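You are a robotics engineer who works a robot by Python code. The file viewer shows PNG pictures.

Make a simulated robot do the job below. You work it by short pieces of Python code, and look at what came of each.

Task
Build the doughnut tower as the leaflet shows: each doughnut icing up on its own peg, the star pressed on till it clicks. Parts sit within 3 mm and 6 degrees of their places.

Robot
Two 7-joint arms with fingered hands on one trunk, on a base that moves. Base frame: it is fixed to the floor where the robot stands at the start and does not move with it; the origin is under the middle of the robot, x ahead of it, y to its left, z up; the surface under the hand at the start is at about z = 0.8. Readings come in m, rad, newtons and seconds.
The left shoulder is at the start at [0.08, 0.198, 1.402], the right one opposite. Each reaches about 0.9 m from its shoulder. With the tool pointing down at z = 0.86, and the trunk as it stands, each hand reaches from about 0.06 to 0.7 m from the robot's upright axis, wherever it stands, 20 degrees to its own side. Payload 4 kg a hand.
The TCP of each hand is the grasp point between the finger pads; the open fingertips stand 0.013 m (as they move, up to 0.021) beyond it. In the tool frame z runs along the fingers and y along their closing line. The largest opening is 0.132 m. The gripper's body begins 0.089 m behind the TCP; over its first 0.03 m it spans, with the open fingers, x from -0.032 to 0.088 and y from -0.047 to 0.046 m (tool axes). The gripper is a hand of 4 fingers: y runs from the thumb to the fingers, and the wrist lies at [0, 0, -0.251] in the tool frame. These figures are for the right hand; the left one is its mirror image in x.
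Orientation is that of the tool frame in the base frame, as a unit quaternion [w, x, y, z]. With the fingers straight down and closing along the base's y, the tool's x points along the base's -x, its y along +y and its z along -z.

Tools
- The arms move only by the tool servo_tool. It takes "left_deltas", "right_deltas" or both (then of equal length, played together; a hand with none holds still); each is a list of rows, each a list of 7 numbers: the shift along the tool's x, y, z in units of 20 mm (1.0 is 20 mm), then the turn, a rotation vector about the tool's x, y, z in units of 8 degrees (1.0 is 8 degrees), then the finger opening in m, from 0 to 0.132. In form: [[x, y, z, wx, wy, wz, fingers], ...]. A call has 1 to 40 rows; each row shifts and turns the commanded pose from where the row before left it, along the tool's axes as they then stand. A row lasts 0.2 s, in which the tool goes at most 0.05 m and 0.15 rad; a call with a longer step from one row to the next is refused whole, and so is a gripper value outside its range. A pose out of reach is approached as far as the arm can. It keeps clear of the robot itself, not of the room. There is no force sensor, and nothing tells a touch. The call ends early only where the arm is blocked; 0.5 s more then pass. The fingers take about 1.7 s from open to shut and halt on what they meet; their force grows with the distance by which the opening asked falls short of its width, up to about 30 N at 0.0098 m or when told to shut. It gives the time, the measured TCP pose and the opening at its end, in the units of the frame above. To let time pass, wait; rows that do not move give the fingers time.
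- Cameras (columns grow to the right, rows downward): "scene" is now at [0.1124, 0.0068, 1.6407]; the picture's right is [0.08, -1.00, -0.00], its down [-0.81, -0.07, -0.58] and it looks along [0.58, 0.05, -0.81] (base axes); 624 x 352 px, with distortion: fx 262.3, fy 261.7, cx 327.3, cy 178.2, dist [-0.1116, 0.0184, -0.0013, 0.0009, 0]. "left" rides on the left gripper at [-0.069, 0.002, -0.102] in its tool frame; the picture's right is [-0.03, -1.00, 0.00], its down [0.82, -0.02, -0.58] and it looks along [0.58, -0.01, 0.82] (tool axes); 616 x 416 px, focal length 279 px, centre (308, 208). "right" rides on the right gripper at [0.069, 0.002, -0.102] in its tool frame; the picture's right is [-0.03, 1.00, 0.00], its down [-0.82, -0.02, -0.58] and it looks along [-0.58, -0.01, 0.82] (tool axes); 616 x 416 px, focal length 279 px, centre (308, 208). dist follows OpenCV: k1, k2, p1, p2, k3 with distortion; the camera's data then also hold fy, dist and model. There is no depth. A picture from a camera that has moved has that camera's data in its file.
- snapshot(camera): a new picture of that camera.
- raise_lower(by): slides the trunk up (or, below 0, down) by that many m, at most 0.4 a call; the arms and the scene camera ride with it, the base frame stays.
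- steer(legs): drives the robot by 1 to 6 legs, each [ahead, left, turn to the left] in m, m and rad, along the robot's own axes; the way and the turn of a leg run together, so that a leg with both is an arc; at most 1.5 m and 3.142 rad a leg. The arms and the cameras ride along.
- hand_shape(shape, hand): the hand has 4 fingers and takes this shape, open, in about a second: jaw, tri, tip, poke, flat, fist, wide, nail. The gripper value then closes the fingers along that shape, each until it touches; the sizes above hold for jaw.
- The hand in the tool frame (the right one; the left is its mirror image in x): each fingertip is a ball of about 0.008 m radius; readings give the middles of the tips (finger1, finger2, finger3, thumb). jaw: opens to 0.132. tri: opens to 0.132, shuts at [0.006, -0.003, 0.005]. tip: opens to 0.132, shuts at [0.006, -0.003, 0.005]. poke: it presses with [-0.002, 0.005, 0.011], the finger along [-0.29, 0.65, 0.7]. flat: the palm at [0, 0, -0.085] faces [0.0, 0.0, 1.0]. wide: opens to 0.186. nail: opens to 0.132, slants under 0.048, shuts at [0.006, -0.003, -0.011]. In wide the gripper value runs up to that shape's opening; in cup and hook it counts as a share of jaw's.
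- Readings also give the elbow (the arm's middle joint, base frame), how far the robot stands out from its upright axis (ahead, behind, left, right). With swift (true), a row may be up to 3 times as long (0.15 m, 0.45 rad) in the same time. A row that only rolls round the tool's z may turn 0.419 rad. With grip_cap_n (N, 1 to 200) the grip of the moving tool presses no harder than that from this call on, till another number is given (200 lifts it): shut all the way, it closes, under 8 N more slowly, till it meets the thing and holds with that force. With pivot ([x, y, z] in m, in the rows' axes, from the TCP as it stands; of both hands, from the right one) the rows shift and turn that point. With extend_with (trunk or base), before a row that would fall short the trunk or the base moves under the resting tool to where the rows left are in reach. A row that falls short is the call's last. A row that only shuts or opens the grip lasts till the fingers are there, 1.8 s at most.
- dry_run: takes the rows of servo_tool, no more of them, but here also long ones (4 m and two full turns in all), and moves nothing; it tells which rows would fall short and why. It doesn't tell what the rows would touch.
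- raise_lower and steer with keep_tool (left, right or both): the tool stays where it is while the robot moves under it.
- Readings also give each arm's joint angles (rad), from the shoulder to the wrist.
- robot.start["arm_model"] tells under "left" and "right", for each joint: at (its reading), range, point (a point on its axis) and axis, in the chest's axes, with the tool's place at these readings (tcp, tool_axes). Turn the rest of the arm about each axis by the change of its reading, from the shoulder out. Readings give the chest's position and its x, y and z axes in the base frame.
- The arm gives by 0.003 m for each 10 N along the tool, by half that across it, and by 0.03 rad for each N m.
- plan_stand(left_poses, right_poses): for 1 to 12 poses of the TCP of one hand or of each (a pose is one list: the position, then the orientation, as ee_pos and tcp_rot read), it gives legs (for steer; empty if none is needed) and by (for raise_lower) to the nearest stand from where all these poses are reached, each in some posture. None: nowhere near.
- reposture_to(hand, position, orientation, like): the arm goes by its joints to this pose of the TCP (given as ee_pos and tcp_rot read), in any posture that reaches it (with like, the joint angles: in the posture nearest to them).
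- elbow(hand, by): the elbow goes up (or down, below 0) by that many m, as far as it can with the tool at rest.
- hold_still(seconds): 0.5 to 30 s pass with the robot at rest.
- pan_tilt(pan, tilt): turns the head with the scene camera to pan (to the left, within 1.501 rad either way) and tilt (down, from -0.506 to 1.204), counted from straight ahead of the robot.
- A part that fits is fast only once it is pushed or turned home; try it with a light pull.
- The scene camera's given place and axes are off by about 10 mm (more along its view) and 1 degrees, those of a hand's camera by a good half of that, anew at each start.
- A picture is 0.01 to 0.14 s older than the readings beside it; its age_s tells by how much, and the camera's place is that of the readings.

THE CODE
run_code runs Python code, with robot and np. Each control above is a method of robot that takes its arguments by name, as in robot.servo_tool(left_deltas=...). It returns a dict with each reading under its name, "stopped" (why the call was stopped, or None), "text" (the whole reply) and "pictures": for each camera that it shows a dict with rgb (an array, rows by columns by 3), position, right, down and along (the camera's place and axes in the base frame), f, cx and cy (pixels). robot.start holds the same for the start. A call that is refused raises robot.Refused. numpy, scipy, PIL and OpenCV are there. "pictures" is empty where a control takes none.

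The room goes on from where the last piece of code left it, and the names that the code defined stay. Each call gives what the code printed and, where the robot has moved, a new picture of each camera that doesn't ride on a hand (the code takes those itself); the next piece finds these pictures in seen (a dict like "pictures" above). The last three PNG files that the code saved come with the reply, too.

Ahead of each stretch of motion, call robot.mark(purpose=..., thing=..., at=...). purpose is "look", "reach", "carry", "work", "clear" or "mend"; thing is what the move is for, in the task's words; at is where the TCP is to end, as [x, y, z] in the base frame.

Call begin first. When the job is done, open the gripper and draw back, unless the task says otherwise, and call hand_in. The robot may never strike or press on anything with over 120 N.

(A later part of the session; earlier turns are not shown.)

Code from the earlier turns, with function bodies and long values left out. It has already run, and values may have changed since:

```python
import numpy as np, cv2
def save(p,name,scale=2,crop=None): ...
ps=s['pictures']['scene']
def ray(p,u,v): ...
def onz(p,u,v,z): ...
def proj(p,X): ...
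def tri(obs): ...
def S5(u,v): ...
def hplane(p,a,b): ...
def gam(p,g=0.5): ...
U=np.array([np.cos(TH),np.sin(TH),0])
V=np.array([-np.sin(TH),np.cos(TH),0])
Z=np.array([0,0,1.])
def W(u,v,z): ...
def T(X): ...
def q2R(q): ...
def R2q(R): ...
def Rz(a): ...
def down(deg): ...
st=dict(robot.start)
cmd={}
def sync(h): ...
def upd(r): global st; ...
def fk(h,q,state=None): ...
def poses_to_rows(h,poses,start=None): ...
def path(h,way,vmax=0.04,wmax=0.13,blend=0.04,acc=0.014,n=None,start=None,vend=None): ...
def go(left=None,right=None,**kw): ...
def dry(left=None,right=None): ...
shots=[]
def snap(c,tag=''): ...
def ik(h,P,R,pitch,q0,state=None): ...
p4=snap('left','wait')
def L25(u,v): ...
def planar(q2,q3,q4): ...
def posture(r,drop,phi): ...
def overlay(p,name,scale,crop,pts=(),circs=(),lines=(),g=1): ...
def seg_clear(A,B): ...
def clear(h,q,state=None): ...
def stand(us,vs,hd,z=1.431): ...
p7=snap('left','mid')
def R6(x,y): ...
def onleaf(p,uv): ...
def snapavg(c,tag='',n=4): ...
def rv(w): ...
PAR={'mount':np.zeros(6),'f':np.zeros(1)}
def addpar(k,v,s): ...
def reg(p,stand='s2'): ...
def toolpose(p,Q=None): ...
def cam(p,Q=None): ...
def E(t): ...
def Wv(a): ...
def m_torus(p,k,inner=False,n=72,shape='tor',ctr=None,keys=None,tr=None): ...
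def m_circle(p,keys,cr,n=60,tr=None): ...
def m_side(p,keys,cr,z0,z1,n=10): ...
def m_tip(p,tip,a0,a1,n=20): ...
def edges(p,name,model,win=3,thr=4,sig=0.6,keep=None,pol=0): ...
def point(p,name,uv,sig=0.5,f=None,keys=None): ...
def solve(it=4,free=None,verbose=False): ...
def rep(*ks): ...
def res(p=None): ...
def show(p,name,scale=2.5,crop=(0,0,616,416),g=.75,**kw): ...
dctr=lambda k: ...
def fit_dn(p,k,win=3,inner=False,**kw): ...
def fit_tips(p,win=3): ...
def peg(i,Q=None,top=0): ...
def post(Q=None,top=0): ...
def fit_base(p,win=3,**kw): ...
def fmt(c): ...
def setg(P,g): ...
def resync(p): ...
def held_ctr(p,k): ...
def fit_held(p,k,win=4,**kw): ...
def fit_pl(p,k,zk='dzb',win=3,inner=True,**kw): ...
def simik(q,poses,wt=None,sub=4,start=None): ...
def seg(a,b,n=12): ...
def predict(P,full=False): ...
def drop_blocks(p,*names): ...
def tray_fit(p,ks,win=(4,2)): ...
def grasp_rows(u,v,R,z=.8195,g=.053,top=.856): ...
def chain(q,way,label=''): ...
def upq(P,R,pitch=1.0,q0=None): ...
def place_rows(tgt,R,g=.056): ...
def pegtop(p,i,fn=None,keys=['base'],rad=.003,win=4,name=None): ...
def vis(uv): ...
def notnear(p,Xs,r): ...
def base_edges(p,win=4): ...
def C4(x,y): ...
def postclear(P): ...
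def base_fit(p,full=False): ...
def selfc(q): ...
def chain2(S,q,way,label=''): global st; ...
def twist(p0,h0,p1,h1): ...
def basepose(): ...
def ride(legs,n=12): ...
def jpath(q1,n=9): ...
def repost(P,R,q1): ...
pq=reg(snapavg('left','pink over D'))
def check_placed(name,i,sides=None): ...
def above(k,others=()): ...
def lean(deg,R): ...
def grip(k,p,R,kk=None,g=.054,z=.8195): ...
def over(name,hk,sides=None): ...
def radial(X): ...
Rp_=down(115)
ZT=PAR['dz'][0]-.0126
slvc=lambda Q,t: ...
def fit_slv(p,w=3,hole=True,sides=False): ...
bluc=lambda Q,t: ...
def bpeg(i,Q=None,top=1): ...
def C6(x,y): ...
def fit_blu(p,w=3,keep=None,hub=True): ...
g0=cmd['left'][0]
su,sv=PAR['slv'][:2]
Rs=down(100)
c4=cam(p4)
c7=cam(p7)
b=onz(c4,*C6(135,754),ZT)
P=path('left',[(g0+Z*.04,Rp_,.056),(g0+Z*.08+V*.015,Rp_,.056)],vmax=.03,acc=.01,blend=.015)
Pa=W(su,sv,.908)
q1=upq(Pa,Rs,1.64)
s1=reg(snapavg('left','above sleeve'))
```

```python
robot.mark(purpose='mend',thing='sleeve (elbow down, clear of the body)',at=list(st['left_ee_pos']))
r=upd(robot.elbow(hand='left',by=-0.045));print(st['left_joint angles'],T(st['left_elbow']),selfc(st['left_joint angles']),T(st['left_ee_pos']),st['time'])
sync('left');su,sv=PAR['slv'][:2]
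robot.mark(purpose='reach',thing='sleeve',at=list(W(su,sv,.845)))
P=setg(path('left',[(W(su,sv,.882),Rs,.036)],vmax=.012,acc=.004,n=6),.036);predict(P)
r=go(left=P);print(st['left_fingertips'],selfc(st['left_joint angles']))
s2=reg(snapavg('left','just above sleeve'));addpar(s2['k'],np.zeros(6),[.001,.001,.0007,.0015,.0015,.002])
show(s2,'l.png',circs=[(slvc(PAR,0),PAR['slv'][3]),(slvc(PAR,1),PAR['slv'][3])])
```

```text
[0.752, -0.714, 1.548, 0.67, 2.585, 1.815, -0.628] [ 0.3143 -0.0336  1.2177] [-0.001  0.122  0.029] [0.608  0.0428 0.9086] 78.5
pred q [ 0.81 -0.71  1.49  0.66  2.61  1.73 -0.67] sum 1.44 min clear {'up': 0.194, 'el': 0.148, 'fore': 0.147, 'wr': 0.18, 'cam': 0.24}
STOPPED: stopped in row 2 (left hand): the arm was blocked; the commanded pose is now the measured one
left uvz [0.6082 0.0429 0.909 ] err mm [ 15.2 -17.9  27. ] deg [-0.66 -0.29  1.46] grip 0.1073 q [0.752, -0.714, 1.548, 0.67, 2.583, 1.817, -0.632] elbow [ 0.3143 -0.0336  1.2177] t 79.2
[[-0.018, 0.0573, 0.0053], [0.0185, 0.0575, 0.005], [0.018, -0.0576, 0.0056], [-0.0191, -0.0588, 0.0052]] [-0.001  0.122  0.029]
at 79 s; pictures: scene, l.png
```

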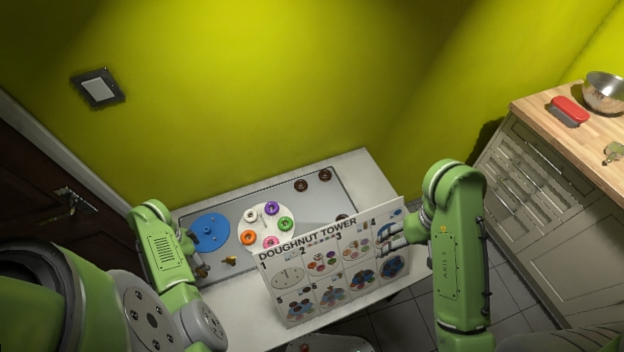

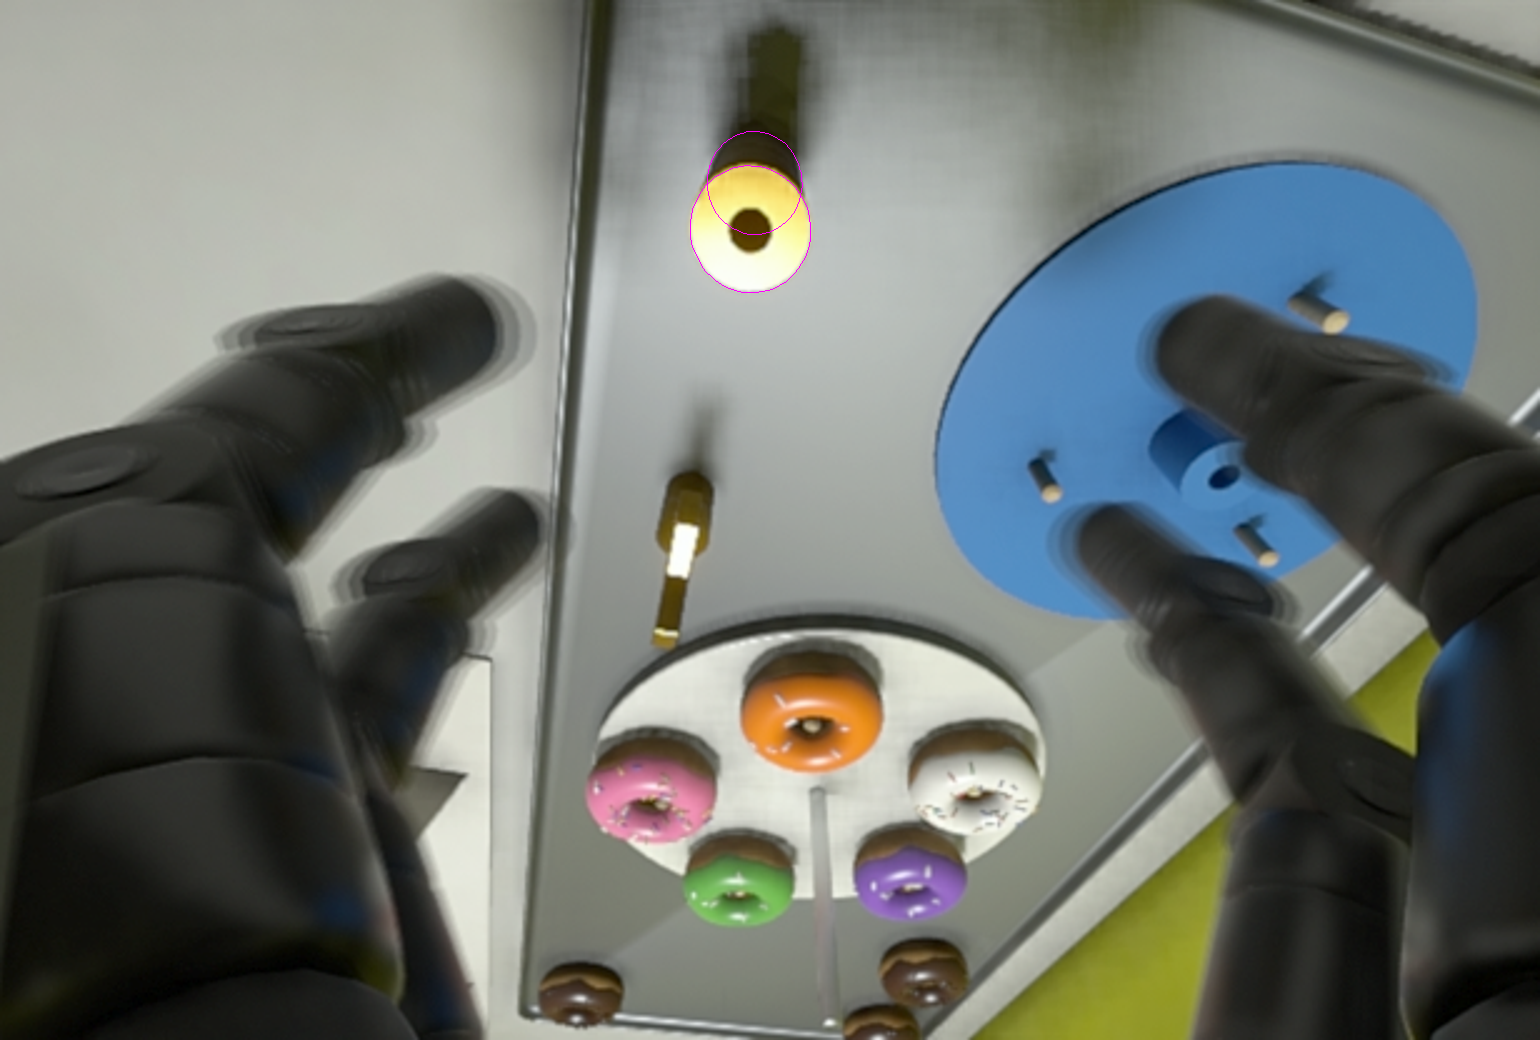

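```python
print(r['text'])
sync('left');cmd['left'][2]=.1
g0,R0=cmd['left'][:2]
for name,d in [('out',U*.04),('to sleeve',W(su,sv,.882)-g0),('down',-Z*.03),('right',-V*.04)]:
    P=path('left',[(g0+d,R0,.1)],n=4);print(name);dry(P);print(selfc(simik(st['left_joint angles'],P,start=(g0,R0))[-1]))
sc=snap('scene');save(gam(sc,.7),'s.png',4,(0,150,330,352))
```

```text
time: 79.2
left_ee_pos: [0.576, 0.1999, 0.909]
left_tcp_rot: [0.002, 0.851, -0.526, 0.006]
left_grip_width: 0.1073
left_shape: tri
left_fingertips: [[-0.018, 0.0573, 0.0053], [0.0185, 0.0575, 0.005], [0.018, -0.0576, 0.0056], [-0.0191, -0.0588, 0.0052]]
left_joint angles: [0.752, -0.714, 1.548, 0.67, 2.583, 1.817, -0.632]
left_elbow: [0.3122, 0.0494, 1.2177]
right_ee_pos: [0.4574, -0.3884, 1.0804]
right_tcp_rot: [-0.002, 0.115, 0.993, 0.0]
right_grip_width: 0.1318
right_shape: jaw
right_fingertips: [[0.0175, 0.0739, 0.0057], [-0.0182, 0.0743, 0.0047], [-0.018, -0.0742, 0.0044], [0.0183, -0.0731, 0.0049]]
right_joint angles: [-0.094, -1.021, 1.621, 1.449, 1.885, 2.82, 0.408]
right_elbow: [0.1688, -0.3526, 1.2261]
left joints allow a turn about the tool's z of: [0.175, -3.84]
trunk travel left (down, up): [-0.84, 0.0]
robot x, y, heading: [0.161, -0.1433, -0.226]
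stands out: [0.407, 0.275, 0.508, 0.275]
chest position: [0.1581, -0.142, 1.4297]
chest axes: [[0.9742, -0.2255, -0.0008], [0.2255, 0.9742, -0.0004], [0.0009, 0.0002, 1.0]]
head pan, tilt: [0.086, 0.949]
stopped in row 2 (left hand): the arm was blocked; the commanded pose is now the measured one
out
every row is in reach
left fingertips at the last pose, as now bent (base frame): [[0.583, 0.213, 0.906], [0.599, 0.181, 0.906], [0.648, 0.205, 0.905], [0.634, 0.239, 0.905]]
[0.018 0.144 0.05 ]
to sleeve
every row is in reach
left fingertips at the last pose, as now bent (base frame): [[0.525, 0.216, 0.878], [0.541, 0.183, 0.879], [0.59, 0.208, 0.878], [0.576, 0.242, 0.878]]
[0.003 0.117 0.033]
down
every row is in reach
left fingertips at the last pose, as now bent (base frame): [[0.545, 0.202, 0.876], [0.561, 0.17, 0.876], [0.609, 0.194, 0.875], [0.595, 0.229, 0.875]]
[0.004 0.127 0.034]
right
every row is in reach
left fingertips at the last pose, as now bent (base frame): [[0.555, 0.164, 0.905], [0.572, 0.132, 0.906], [0.62, 0.156, 0.905], [0.606, 0.19, 0.904]]
[-0.014  0.129  0.016]
at 80 s; pictures: scene, s.png
```

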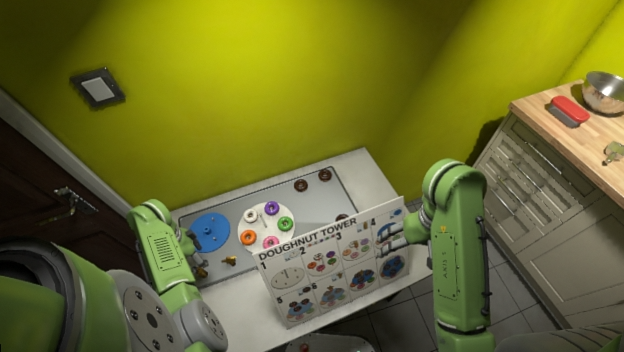

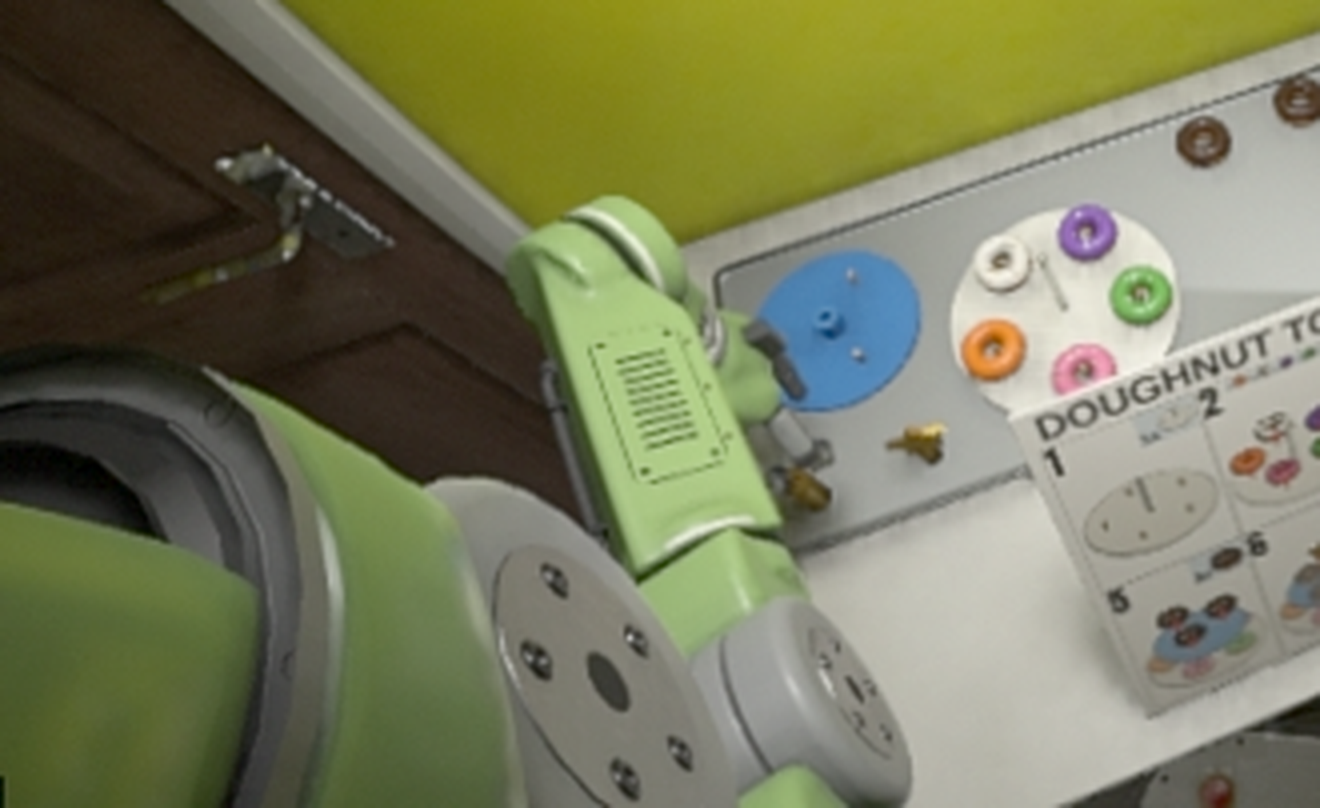

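```python
p0,h0=basepose();l=[twist(p0,h0,p0+W(-.042,.02,0)[:2],h0)];print(l);ride(l)
robot.mark(purpose='mend',thing='sleeve (step back so the upper arm clears the body)',at=list(np.array(st['left_ee_pos'])+W(-.042,.02,0)))
r=upd(robot.steer(legs=l));print(r['text']);sync('left');print(T(st['left_ee_pos']),T(fk('left',st['left_joint angles'])[0][1]))
```

```text
[[-0.04647145804020958, -0.0020984726867513378, 0.0]]
tcp [[0.605, 0.045], [0.598, 0.048], [0.591, 0.051], [0.584, 0.055], [0.577, 0.058], [0.57, 0.061], [0.566, 0.063]] post 0.197 leaf {'up': 0.197, 'el': 0.15, 'fore': 0.15, 'wr': 0.178, 'cam': 0.231} right 0.077
STOPPED: stopped in leg 1: the robot was blocked; the commanded pose is now the measured one
time: 83.0
left_ee_pos: [0.5577, 0.2035, 0.9091]
left_tcp_rot: [0.0, 0.85, -0.527, 0.005]
left_grip_width: 0.0358
left_shape: tri
left_fingertips: [[-0.0175, 0.0256, 0.0048], [0.0187, 0.0257, 0.0047], [0.0179, -0.0263, 0.0051], [-0.019, -0.0266, 0.0046]]
left_joint angles: [0.749, -0.709, 1.546, 0.67, 2.583, 1.817, -0.632]
left_elbow: [0.2912, 0.0541, 1.2183]
right_ee_pos: [0.4365, -0.386, 1.0802]
right_tcp_rot: [-0.001, 0.114, 0.993, 0.0]
right_grip_width: 0.1318
right_shape: jaw
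right_fingertips: [[0.0175, 0.0739, 0.0057], [-0.0182, 0.0743, 0.0047], [-0.018, -0.0742, 0.0044], [0.0183, -0.0731, 0.0049]]
right_joint angles: [-0.094, -1.019, 1.618, 1.45, 1.885, 2.819, 0.408]
right_elbow: [0.15, -0.347, 1.2242]
trunk travel left (down, up): [-0.839, 0.001]
robot x, y, heading: [0.1374, -0.1405, -0.227]
stands out: [0.407, 0.275, 0.509, 0.275]
chest position: [0.1376, -0.1399, 1.4294]
chest axes: [[0.9742, -0.2256, -0.0009], [0.2256, 0.9742, -0.0004], [0.001, 0.0002, 1.0]]
head pan, tilt: [0.086, 0.949]
stopped in leg 1: the robot was blocked; the commanded pose is now the measured one
[0.5915 0.0512 0.9091] [ 0.2592 -0.0339  1.4294]
at 83 s; pictures: scene
```

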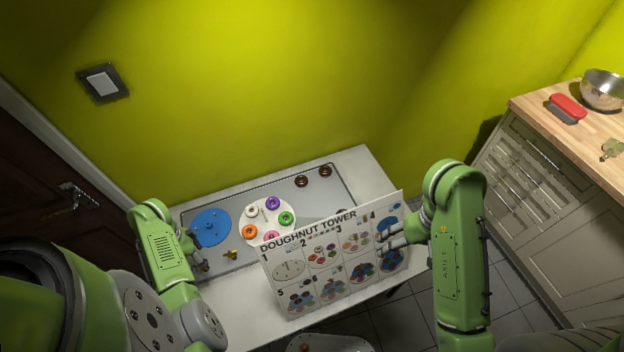

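```python
for p in shots:
    if p['id']>=24:
        s=p['st'];print(p['id'],p['tag'],s['time'],s['robot x, y, heading'],s['chest position'],s['chest axes'][2],s['right_ee_pos'],s['right_joint angles'])
sc=snapavg('scene');save(gam(sc,.55),'s.png',2.5)
a=snap('right');save(gam(a,.6),'r.png',2);a=snap('left');save(gam(a,.7),'l.png',2)
```

```text
24 pink over D 43.6 [0.2628, -0.198, -0.467] [0.2611, -0.2011, 1.4332] [0.0003, -0.0001, 1.0] [0.4921, -0.5106, 1.0797] [-0.094, -1.009, 1.599, 1.457, 1.892, 2.812, 0.417]
25  43.6 [0.2628, -0.198, -0.467] [0.2611, -0.2011, 1.4332] [0.0003, -0.0001, 1.0] [0.4921, -0.5106, 1.0797] [-0.094, -1.009, 1.599, 1.457, 1.892, 2.812, 0.417]
26 after step 46.9 [0.1513, -0.1423, -0.229] [0.1525, -0.1385, 1.4337] [-0.0027, 0.0032, 1.0] [0.4529, -0.3839, 1.0822] [-0.096, -1.009, 1.599, 1.459, 1.892, 2.812, 0.417]
27 pink over D 48.9 [0.161, -0.1433, -0.226] [0.1582, -0.1427, 1.4335] [0.0008, -0.0001, 1.0] [0.4576, -0.3901, 1.0811] [-0.094, -1.011, 1.599, 1.459, 1.892, 2.812, 0.417]
28 pink released 52.1 [0.161, -0.1433, -0.226] [0.158, -0.1431, 1.4289] [0.0011, -0.0002, 1.0] [0.458, -0.3902, 1.081] [-0.094, -1.019, 1.616, 1.452, 1.887, 2.819, 0.41]
29 above green 54.7 [0.161, -0.1433, -0.226] [0.1582, -0.1436, 1.4289] [0.0013, -0.0005, 1.0] [0.4577, -0.3905, 1.081] [-0.096, -1.021, 1.616, 1.454, 1.887, 2.819, 0.41]
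30 grip green 57.0 [0.161, -0.1433, -0.226] [0.1583, -0.1442, 1.4298] [0.0014, -0.0007, 1.0] [0.4572, -0.3901, 1.0799] [-0.096, -1.021, 1.616, 1.456, 1.887, 2.819, 0.41]
31 green over peg 59.6 [0.161, -0.1433, -0.226] [0.1593, -0.1441, 1.4307] [0.0015, -0.0003, 1.0] [0.4573, -0.3897, 1.08] [-0.096, -1.021, 1.616, 1.456, 1.887, 2.819, 0.41]
32 green released 62.1 [0.161, -0.1433, -0.226] [0.1581, -0.1434, 1.4303] [0.0011, -0.0004, 1.0] [0.457, -0.3898, 1.08] [-0.096, -1.021, 1.614, 1.454, 1.887, 2.819, 0.412]
33 above orange 64.9 [0.161, -0.1433, -0.226] [0.1585, -0.1446, 1.4289] [0.0019, -0.0007, 1.0] [0.4575, -0.3901, 1.0798] [-0.096, -1.025, 1.618, 1.456, 1.885, 2.819, 0.41]
34 grip orange 67.7 [0.161, -0.1433, -0.226] [0.1583, -0.1446, 1.4289] [0.0018, -0.0007, 1.0] [0.4573, -0.39, 1.0799] [-0.096, -1.025, 1.618, 1.456, 1.885, 2.819, 0.41]
35 orange over peg 71.3 [0.161, -0.1433, -0.226] [0.158, -0.1428, 1.4302] [0.0013, 0.0, 1.0] [0.4577, -0.3898, 1.0809] [-0.094, -1.021, 1.621, 1.449, 1.885, 2.82, 0.408]
36 orange released 73.9 [0.161, -0.1433, -0.226] [0.1575, -0.1429, 1.4302] [0.001, -0.0001, 1.0] [0.4573, -0.3898, 1.0809] [-0.094, -1.021, 1.621, 1.449, 1.885, 2.82, 0.408]
37 above sleeve 77.8 [0.161, -0.1433, -0.226] [0.1581, -0.142, 1.4297] [0.0009, 0.0003, 1.0] [0.4574, -0.3884, 1.0803] [-0.094, -1.021, 1.621, 1.449, 1.885, 2.819, 0.408]
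38 just above sleeve 79.2 [0.161, -0.1433, -0.226] [0.1581, -0.142, 1.4297] [0.0009, 0.0002, 1.0] [0.4574, -0.3884, 1.0804] [-0.094, -1.021, 1.621, 1.449, 1.885, 2.82, 0.408]
39  79.2 [0.161, -0.1433, -0.226] [0.1581, -0.142, 1.4297] [0.0009, 0.0002, 1.0] [0.4574, -0.3884, 1.0804] [-0.094, -1.021, 1.621, 1.449, 1.885, 2.82, 0.408]
at 83 s; pictures: s.png, r.png, l.png
```

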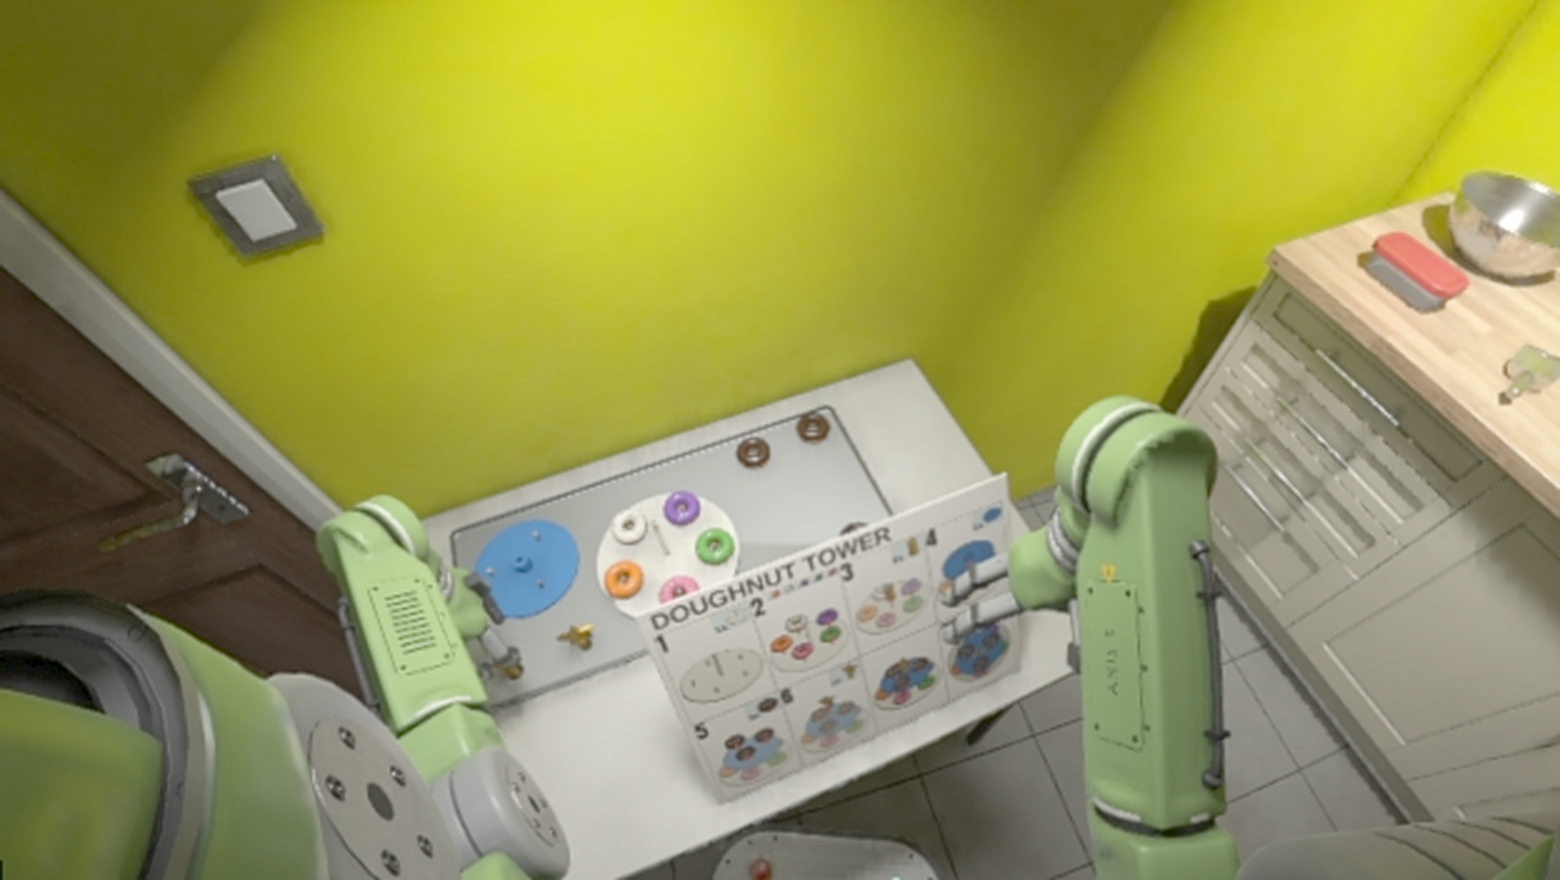

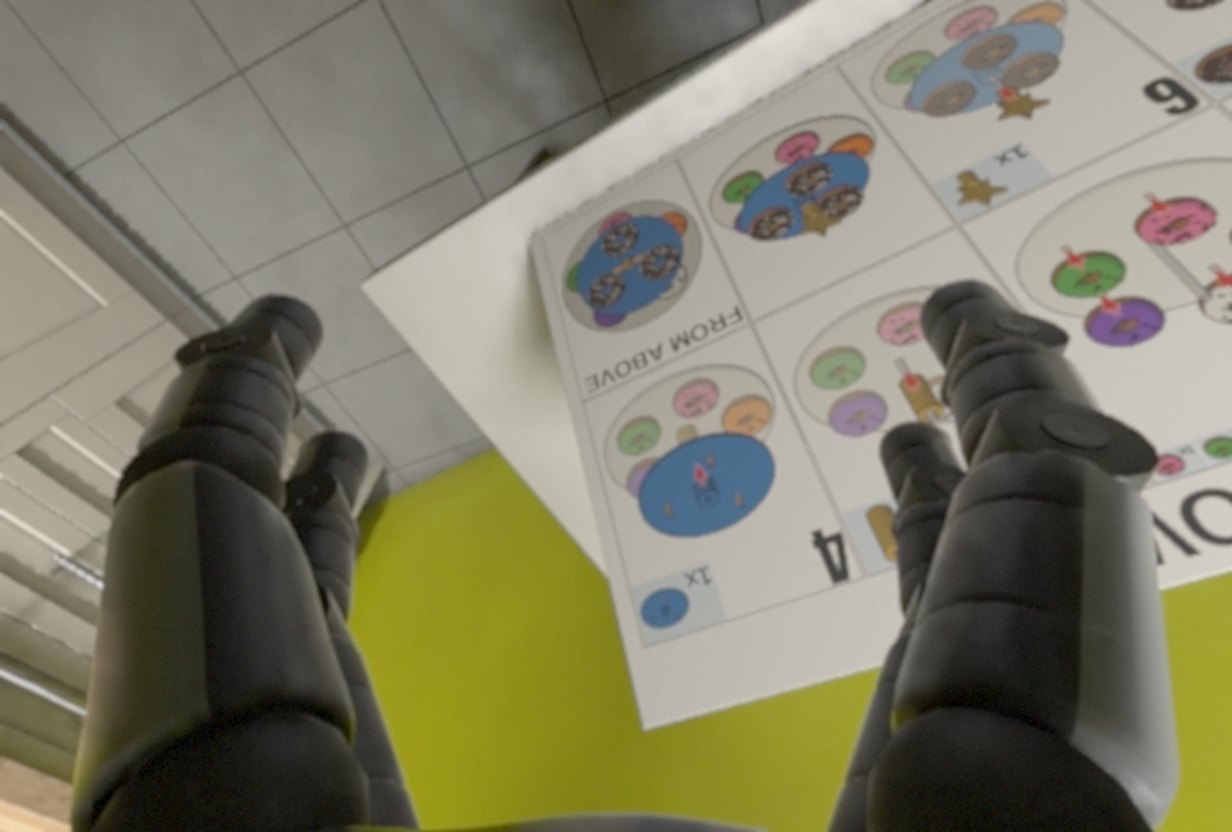

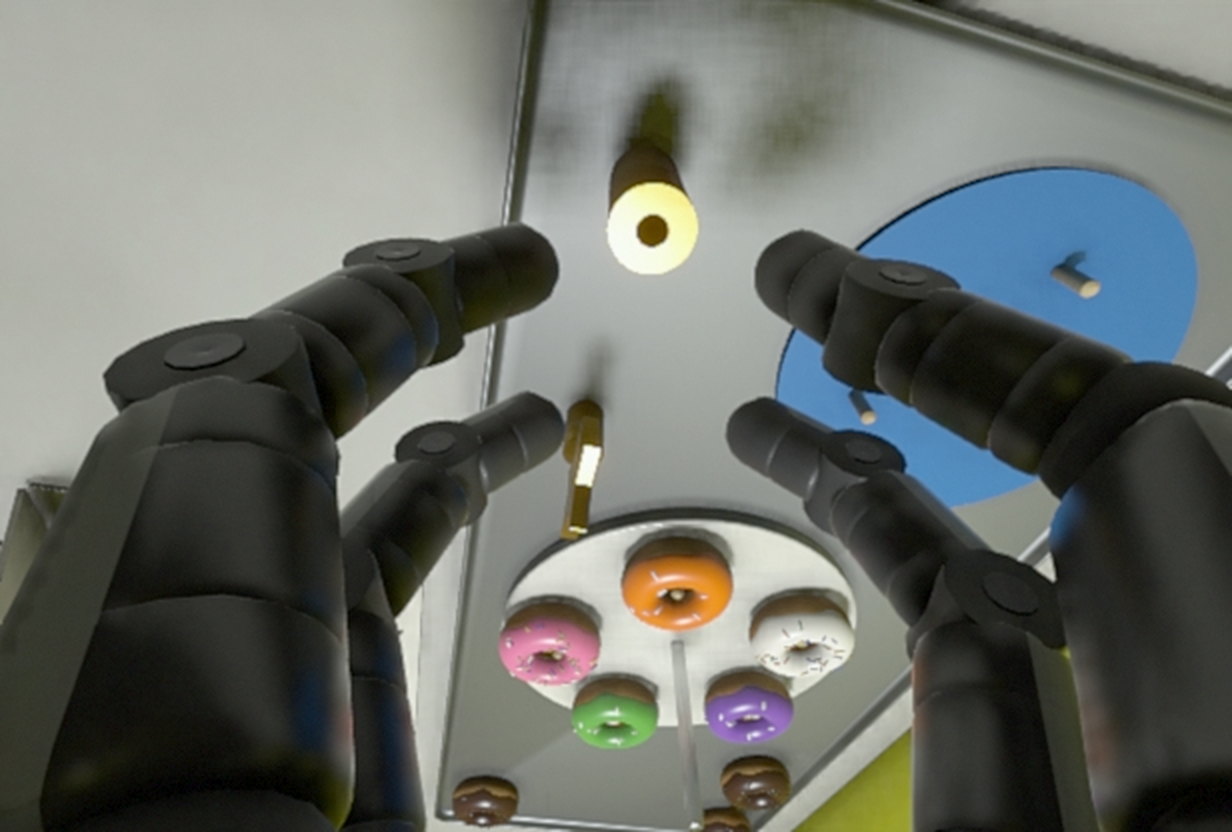

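```python
sync('left');cmd['left'][2]=.036;g0,R0=cmd['left'][:2]
robot.mark(purpose='mend',thing='left arm (away from the trunk)',at=list(g0+.03*radial(g0)-Z*.008))
P=path('left',[(g0+.03*radial(g0)-Z*.008,Rs,.036)],vmax=.012,acc=.006,n=4)
r=go(left=P);print(selfc(st['left_joint angles']))
if not r['stopped']:
    r=upd(robot.elbow(hand='left',by=-0.035));print(r['text']);print(selfc(st['left_joint angles']),T(st['left_ee_pos']))
```

```text
left uvz [0.6207 0.056  0.9042] err mm [ 0.2 -2.6  3.1] deg [-0.24  0.09 -0.03] grip 0.0358 q [0.742, -0.532, 1.449, 0.602, 2.566, 1.841, -0.658] elbow [ 0.327  -0.0162  1.2086] t 84.9
[0.016 0.14  0.047]
time: 85.6
left_ee_pos: [0.5858, 0.217, 0.9043]
left_tcp_rot: [0.003, 0.844, -0.537, 0.001]
left_grip_width: 0.0358
left_shape: tri
left_fingertips: [[-0.0175, 0.0256, 0.0048], [0.0187, 0.0257, 0.0047], [0.0179, -0.0263, 0.0051], [-0.019, -0.0266, 0.0046]]
left_joint angles: [0.74, -0.525, 1.445, 0.599, 2.566, 1.84, -0.656]
left_elbow: [0.3199, 0.072, 1.2117]
right_ee_pos: [0.4365, -0.3858, 1.0802]
right_tcp_rot: [-0.001, 0.114, 0.993, 0.0]
right_grip_width: 0.1318
right_shape: jaw
right_fingertips: [[0.0175, 0.0739, 0.0057], [-0.0182, 0.0743, 0.0047], [-0.018, -0.0742, 0.0044], [0.0183, -0.0731, 0.0049]]
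right_joint angles: [-0.094, -1.038, 1.649, 1.436, 1.895, 2.808, 0.419]
right_elbow: [0.1491, -0.3478, 1.2255]
trunk travel left (down, up): [-0.839, 0.001]
robot x, y, heading: [0.1373, -0.1405, -0.227]
stands out: [0.424, 0.275, 0.529, 0.275]
chest position: [0.1375, -0.1391, 1.426]
chest axes: [[0.9742, -0.2256, -0.001], [0.2256, 0.9742, -0.0006], [0.0011, 0.0003, 1.0]]
head pan, tilt: [0.086, 0.949]
[0.017 0.141 0.048] [0.6221 0.0569 0.9043]
at 86 s; pictures: scene
```

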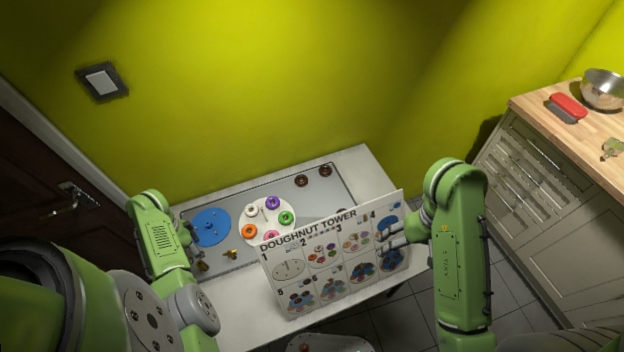

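```python
sync('left');cmd['left'][2]=.036
p0,h0=basepose();d=W(su,sv,0)-np.r_[cmd['left'][0][:2],0];print(T(d));l=[twist(p0,h0,p0+d[:2],h0)]
robot.mark(purpose='reach',thing='sleeve',at=list(W(su,sv,.904)))
r=upd(robot.steer(legs=l));print(r['stopped'],st['time'],st['robot x, y, heading']);sync('left');cmd['left'][2]=.036
print(T(st['left_ee_pos']),T(fk('left',st['left_joint angles'])[0][1]),st['left_fingertips'])
s3=reg(snapavg('left','above sleeve 2'));addpar(s3['k'],np.zeros(6),[.003,.003,.001,.002,.002,.004])
show(s3,'l.png',circs=[(slvc(PAR,0),PAR['slv'][3]),(slvc(PAR,1),PAR['slv'][3]),(post(),PAR['base'][3]),(bluc(PAR,0),PAR['blu'][3])])
```

```text
[-0.0291  0.0039  0.    ]
None 87.1 [0.1052, -0.1414, -0.229]
[0.589  0.062  0.9057] [ 0.2257 -0.0286  1.426 ] [[-0.0175, 0.0256, 0.0048], [0.0187, 0.0257, 0.0047], [0.0179, -0.0263, 0.0051], [-0.019, -0.0266, 0.0046]]
at 87 s; pictures: scene, l.png
```

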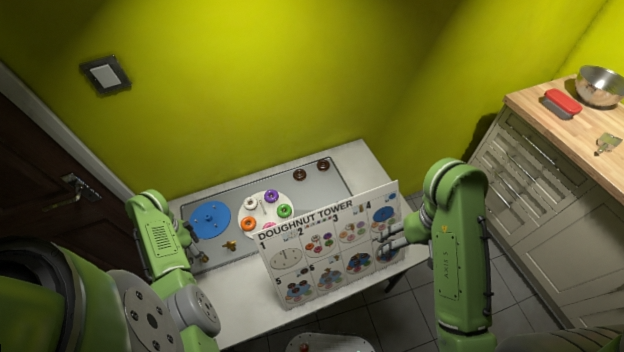

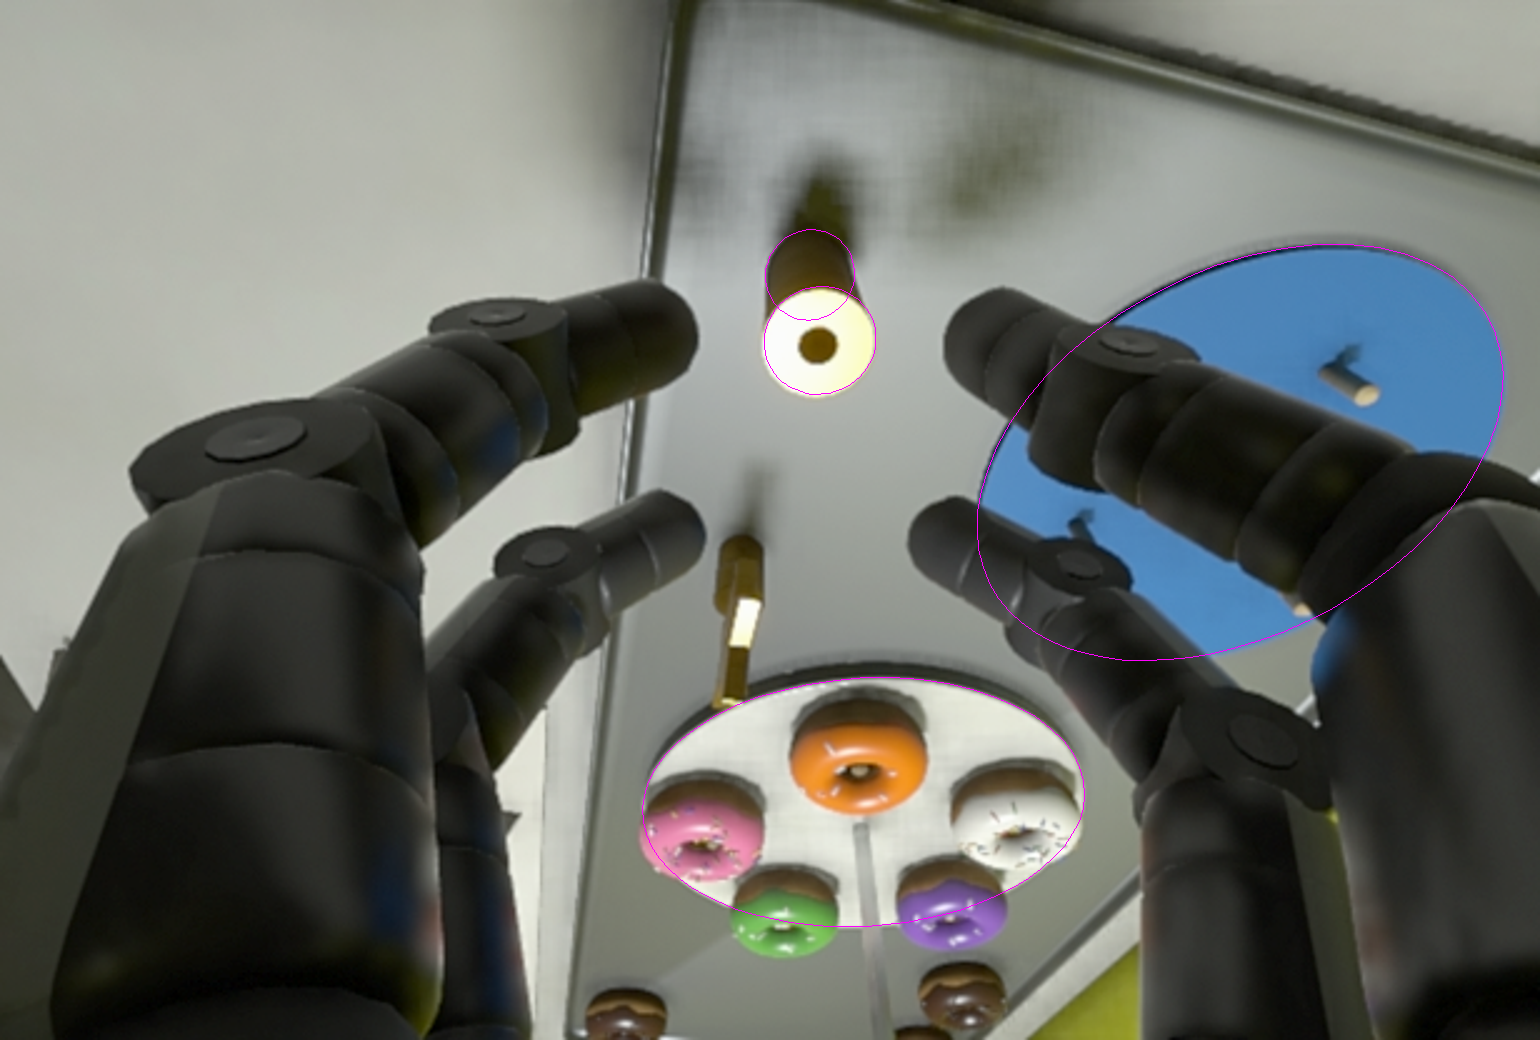

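```python
def ctx_fit(p,wins=(5,2.5),blue=True,keepb=None,free=None):
    for w in wins:
        nn=notnear(p,[peg(i)+Z*.0126 for i in range(5)],.031)
        edges(p,'plate',m_circle(p,['base'],lambda Q:(post(Q),Q['base'][3]),150),w,sig=1.0,pol=-1,keep=lambda uv:nn(uv)&vis2(uv))
        if blue: fit_blu(p,w,keep=vis2,hub=False)
        solve(2,free=free or [p['k']])
MASK2=np.ones((416,616),np.uint8)
cv2.fillPoly(MASK2,[np.array([(0,178),(50,155),(165,112),(260,103),(330,115),(330,235),(280,245),(205,315),(208,416),(0,416)]),np.array([(616,180),(470,122),(400,108),(330,115),(330,235),(370,245),(455,320),(455,416),(616,416)])],0)
def vis2(uv):
    x=np.clip(uv[:,0].round().astype(int),0,615);y=np.clip(uv[:,1].round().astype(int),0,415);return MASK2[y,x]>0
point(s3,'slvtop',L25(818,345),.5,f=lambda Q:slvc(Q,1),keys=['slv','zt']);solve(2,free=[s3['k']]);ctx_fit(s3);fit_slv(s3,3);solve(2);rep('slv',s3['k']);res(s3)
resync(s3);su,sv=PAR['slv'][:2];G=W(su,sv,.837)
robot.mark(purpose='reach',thing='sleeve',at=list(G))
P=setg(path('left',[(W(su,sv,.885),Rs,.02),(G,Rs,.02)],vmax=.014,acc=.006,vend=.004,blend=.01),.02);predict(P)
r=go(left=P);print(st['left_fingertips'],selfc(st['left_joint angles']))
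s4=reg(snapavg('left','around sleeve'));addpar(s4['k'],np.zeros(6),[.0015,.0015,.0007,.0015,.0015,.002])
show(s4,'l.png',circs=[(slvc(PAR,0),PAR['slv'][3]),(slvc(PAR,1),PAR['slv'][3])])
```

```text
slv [592.9  61.   49.4  12.2   4.1] +- [0.5 0.5 1.1 0.1 0.1]
shot43 [ 0.3  0.5  0.1 -0.9  0.4 -0.5] +- [0.5 0.6 0.4 1.4 1.7 1.6]
{(43, 'slvtop'): (1, 0.1), (43, 'plate'): (69, 0.11), (43, 'blurim'): (36, 0.45), (43, 'slvrim'): (40, 0.15), (43, 'slvhole'): (20, 0.2)}
pred q [ 0.73 -0.39  1.22  0.54  2.65  1.64 -0.56] sum 1.37 min clear {'up': 0.193, 'el': 0.148, 'fore': 0.143, 'wr': 0.185, 'cam': 0.244}
left uvz [0.5943 0.0598 0.835 ] err mm [ 1.4 -1.1 -2. ] deg [0.09 0.24 0.06] grip 0.0192 q [0.731, -0.387, 1.208, 0.552, 2.646, 1.642, -0.559] elbow [ 0.3082 -0.0091  1.1811] t 88.8
[[-0.0182, 0.0179, 0.0055], [0.018, 0.0187, 0.0066], [0.0178, -0.0176, 0.0054], [-0.0192, -0.0179, 0.0051]] [0.032 0.155 0.067]
at 89 s; pictures: scene, l.png
```

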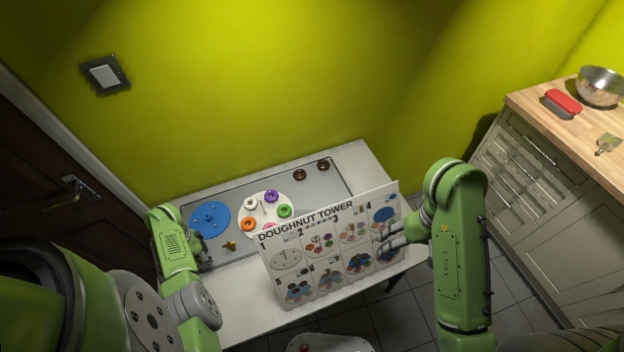

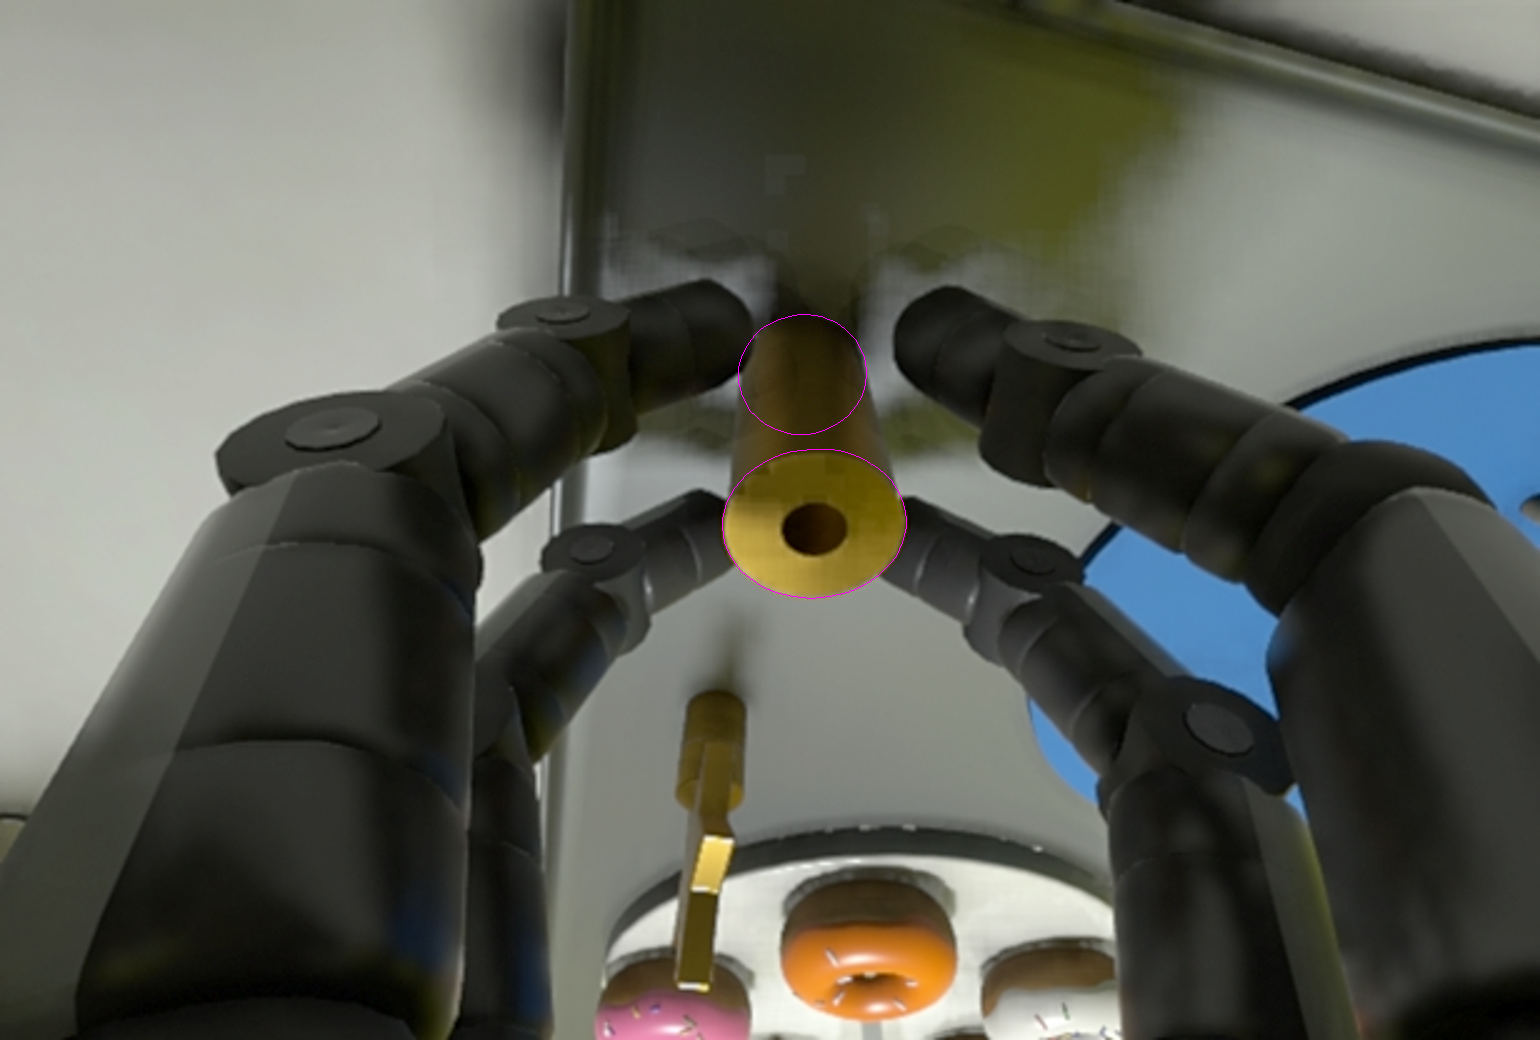

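```python
for w in (3,2):
    fit_slv(s4,w);edges(s4,'slvside',m_side(s4,['slv','zt'],lambda Q:(slvc(Q,0),Q['slv'][3]),.022,.042),w,sig=1.0)
    edges(s4,'plate',m_circle(s4,['base'],lambda Q:(post(Q),Q['base'][3]),40,tr=(60,150)),w,sig=1.0,pol=-1,keep=vis2)
    solve(2)
rep('slv','mount',s4['k']);res(s4)
P_,R_=toolpose(s4);print('top in tool',(R_.T@(slvc(PAR,1)-P_)*1000).round(2),'bottom',(R_.T@(slvc(PAR,0)-P_)*1000).round(2))
show(s4,'l.png',8,(260,90,400,250),g=.55,circs=[(slvc(PAR,0),PAR['slv'][3])]+[(P_+R_@np.array(t),.008,(P_+R_@np.array(t)-cam(s4)['position'])/np.linalg.norm(P_+R_@np.array(t)-cam(s4)['position'])) for t in [(-.018,.018,.005),(-.018,-.018,.005),(.018,.018,.005),(.018,-.018,.005)]])
```

```text
slv [592.8  61.   49.6  12.1   4.2] +- [0.5 0.5 0.9 0.1 0.1]
mount [12.7  6.   8.8 -2.  -0.5 -2.1] +- [0.2 0.2 0.4 0.9 1.  0.9]
shot44 [-0.4  0.5  0.8 -0.6 -0.6 -0.2] +- [0.5 0.6 0.4 1.4 1.4 1.6]
{(44, 'slvrim'): (39, 0.44), (44, 'slvhole'): (20, 0.49), (44, 'slvside'): (17, 0.53), (44, 'plate'): (38, 0.09)}
top in tool [ -0.59   1.05 -17.72] bottom [-0.48  0.87 31.84]
at 89 s; pictures: l.png
```

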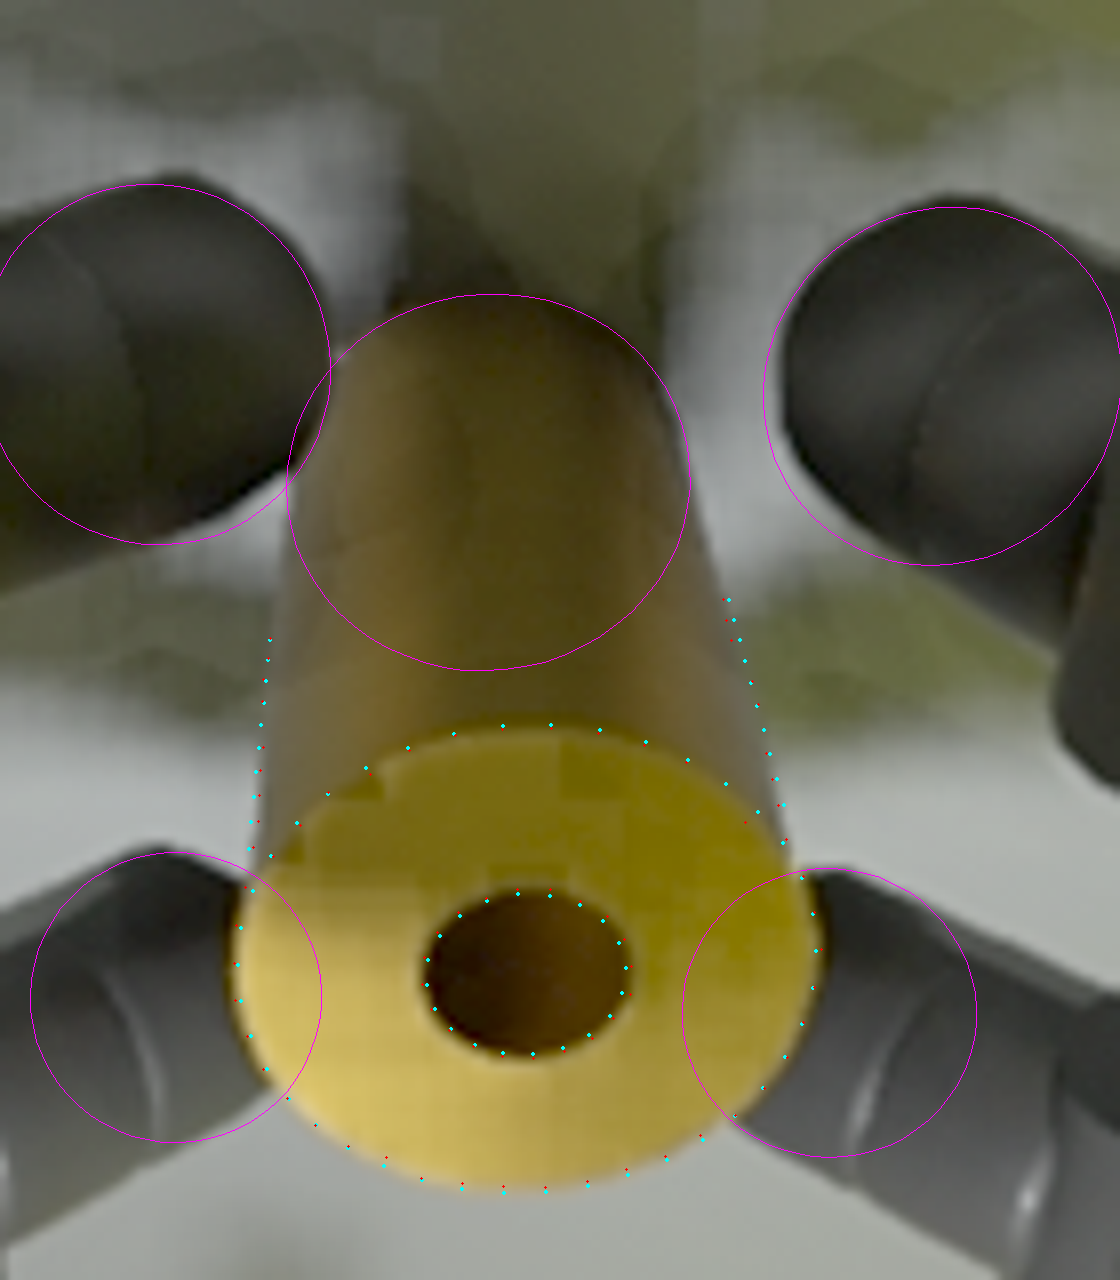

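```python
resync(s4);P_,R_=toolpose(s4);G=P_+R_@np.array([-.0004,.0009,0]);Rg=R_
r=go(left=[(G,Rs,.02),(G,Rs,.02),(G,Rs,0)],grip_cap_n=8);print(st['left_fingertips'])
s5=reg(snapavg('left','grip sleeve'));addpar(s5['k'],np.zeros(6),[.0015,.0015,.0007,.0015,.0015,.002])
def m_circ_tool(p,keys,cr,n=40,tr=None):
    return m_circle(p,keys,lambda Q:(toolpose(p,Q)[0]+toolpose(p,Q)[1]@cr(Q)[0],cr(Q)[1]),n,tr)
def fit_top(p,k,R,r,wins=(5,3,2),rim=True):
    for w in wins:
        if rim: edges(p,k+'rim',m_circ_tool(p,[k,k+'r'],lambda Q:(Q[k],Q[k+'r'][0]),48),w,sig=1.0)
        edges(p,k+'hole',m_circ_tool(p,[k,k+'r'],lambda Q:(Q[k],Q[k+'r'][1]),24),w,sig=1.0)
        solve(2,free=[k,k+'r'])
    rep(k,k+'r')
addpar('hs0',R_.T@(slvc(PAR,1)-P_),[.003,.003,.00001]);addpar('hs0r',[.012,.0043],.001);fit_top(s4,'hs0',0,0);drop_blocks(s4,'hs0rim','hs0hole')
addpar('hs',[0,0,PAR['hs0'][2]],[.003,.003,.002]);addpar('hsr',PAR['hs0r'],.00001);fit_top(s5,'hs',0,0)
show(s5,'l.png',8,(260,90,400,250),g=.55)
```

```text
left uvz [0.5929 0.0605 0.8347] err mm [-0.  -0.3 -0.8] deg [0.17 0.15 0.06] grip 0.0 q [0.735, -0.393, 1.211, 0.555, 2.646, 1.642, -0.56] elbow [ 0.3107 -0.0104  1.1827] t 90.5
[[-0.018, 0.0053, 0.0045], [0.0176, 0.0055, 0.0042], [0.0177, -0.0059, 0.0051], [-0.0188, -0.0057, 0.0045]]
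hs0 [ -0.6   1.  -17.7] +- [0.1 0.1 0. ]
hs0r [12.1  4.4] +- [0.1 0.1]
hs [  0.6  -1.  -17.7] +- [0.3 0.1 0.4]
hsr [12.1  4.4] +- [0. 0.]
at 90 s; pictures: scene, l.png
```

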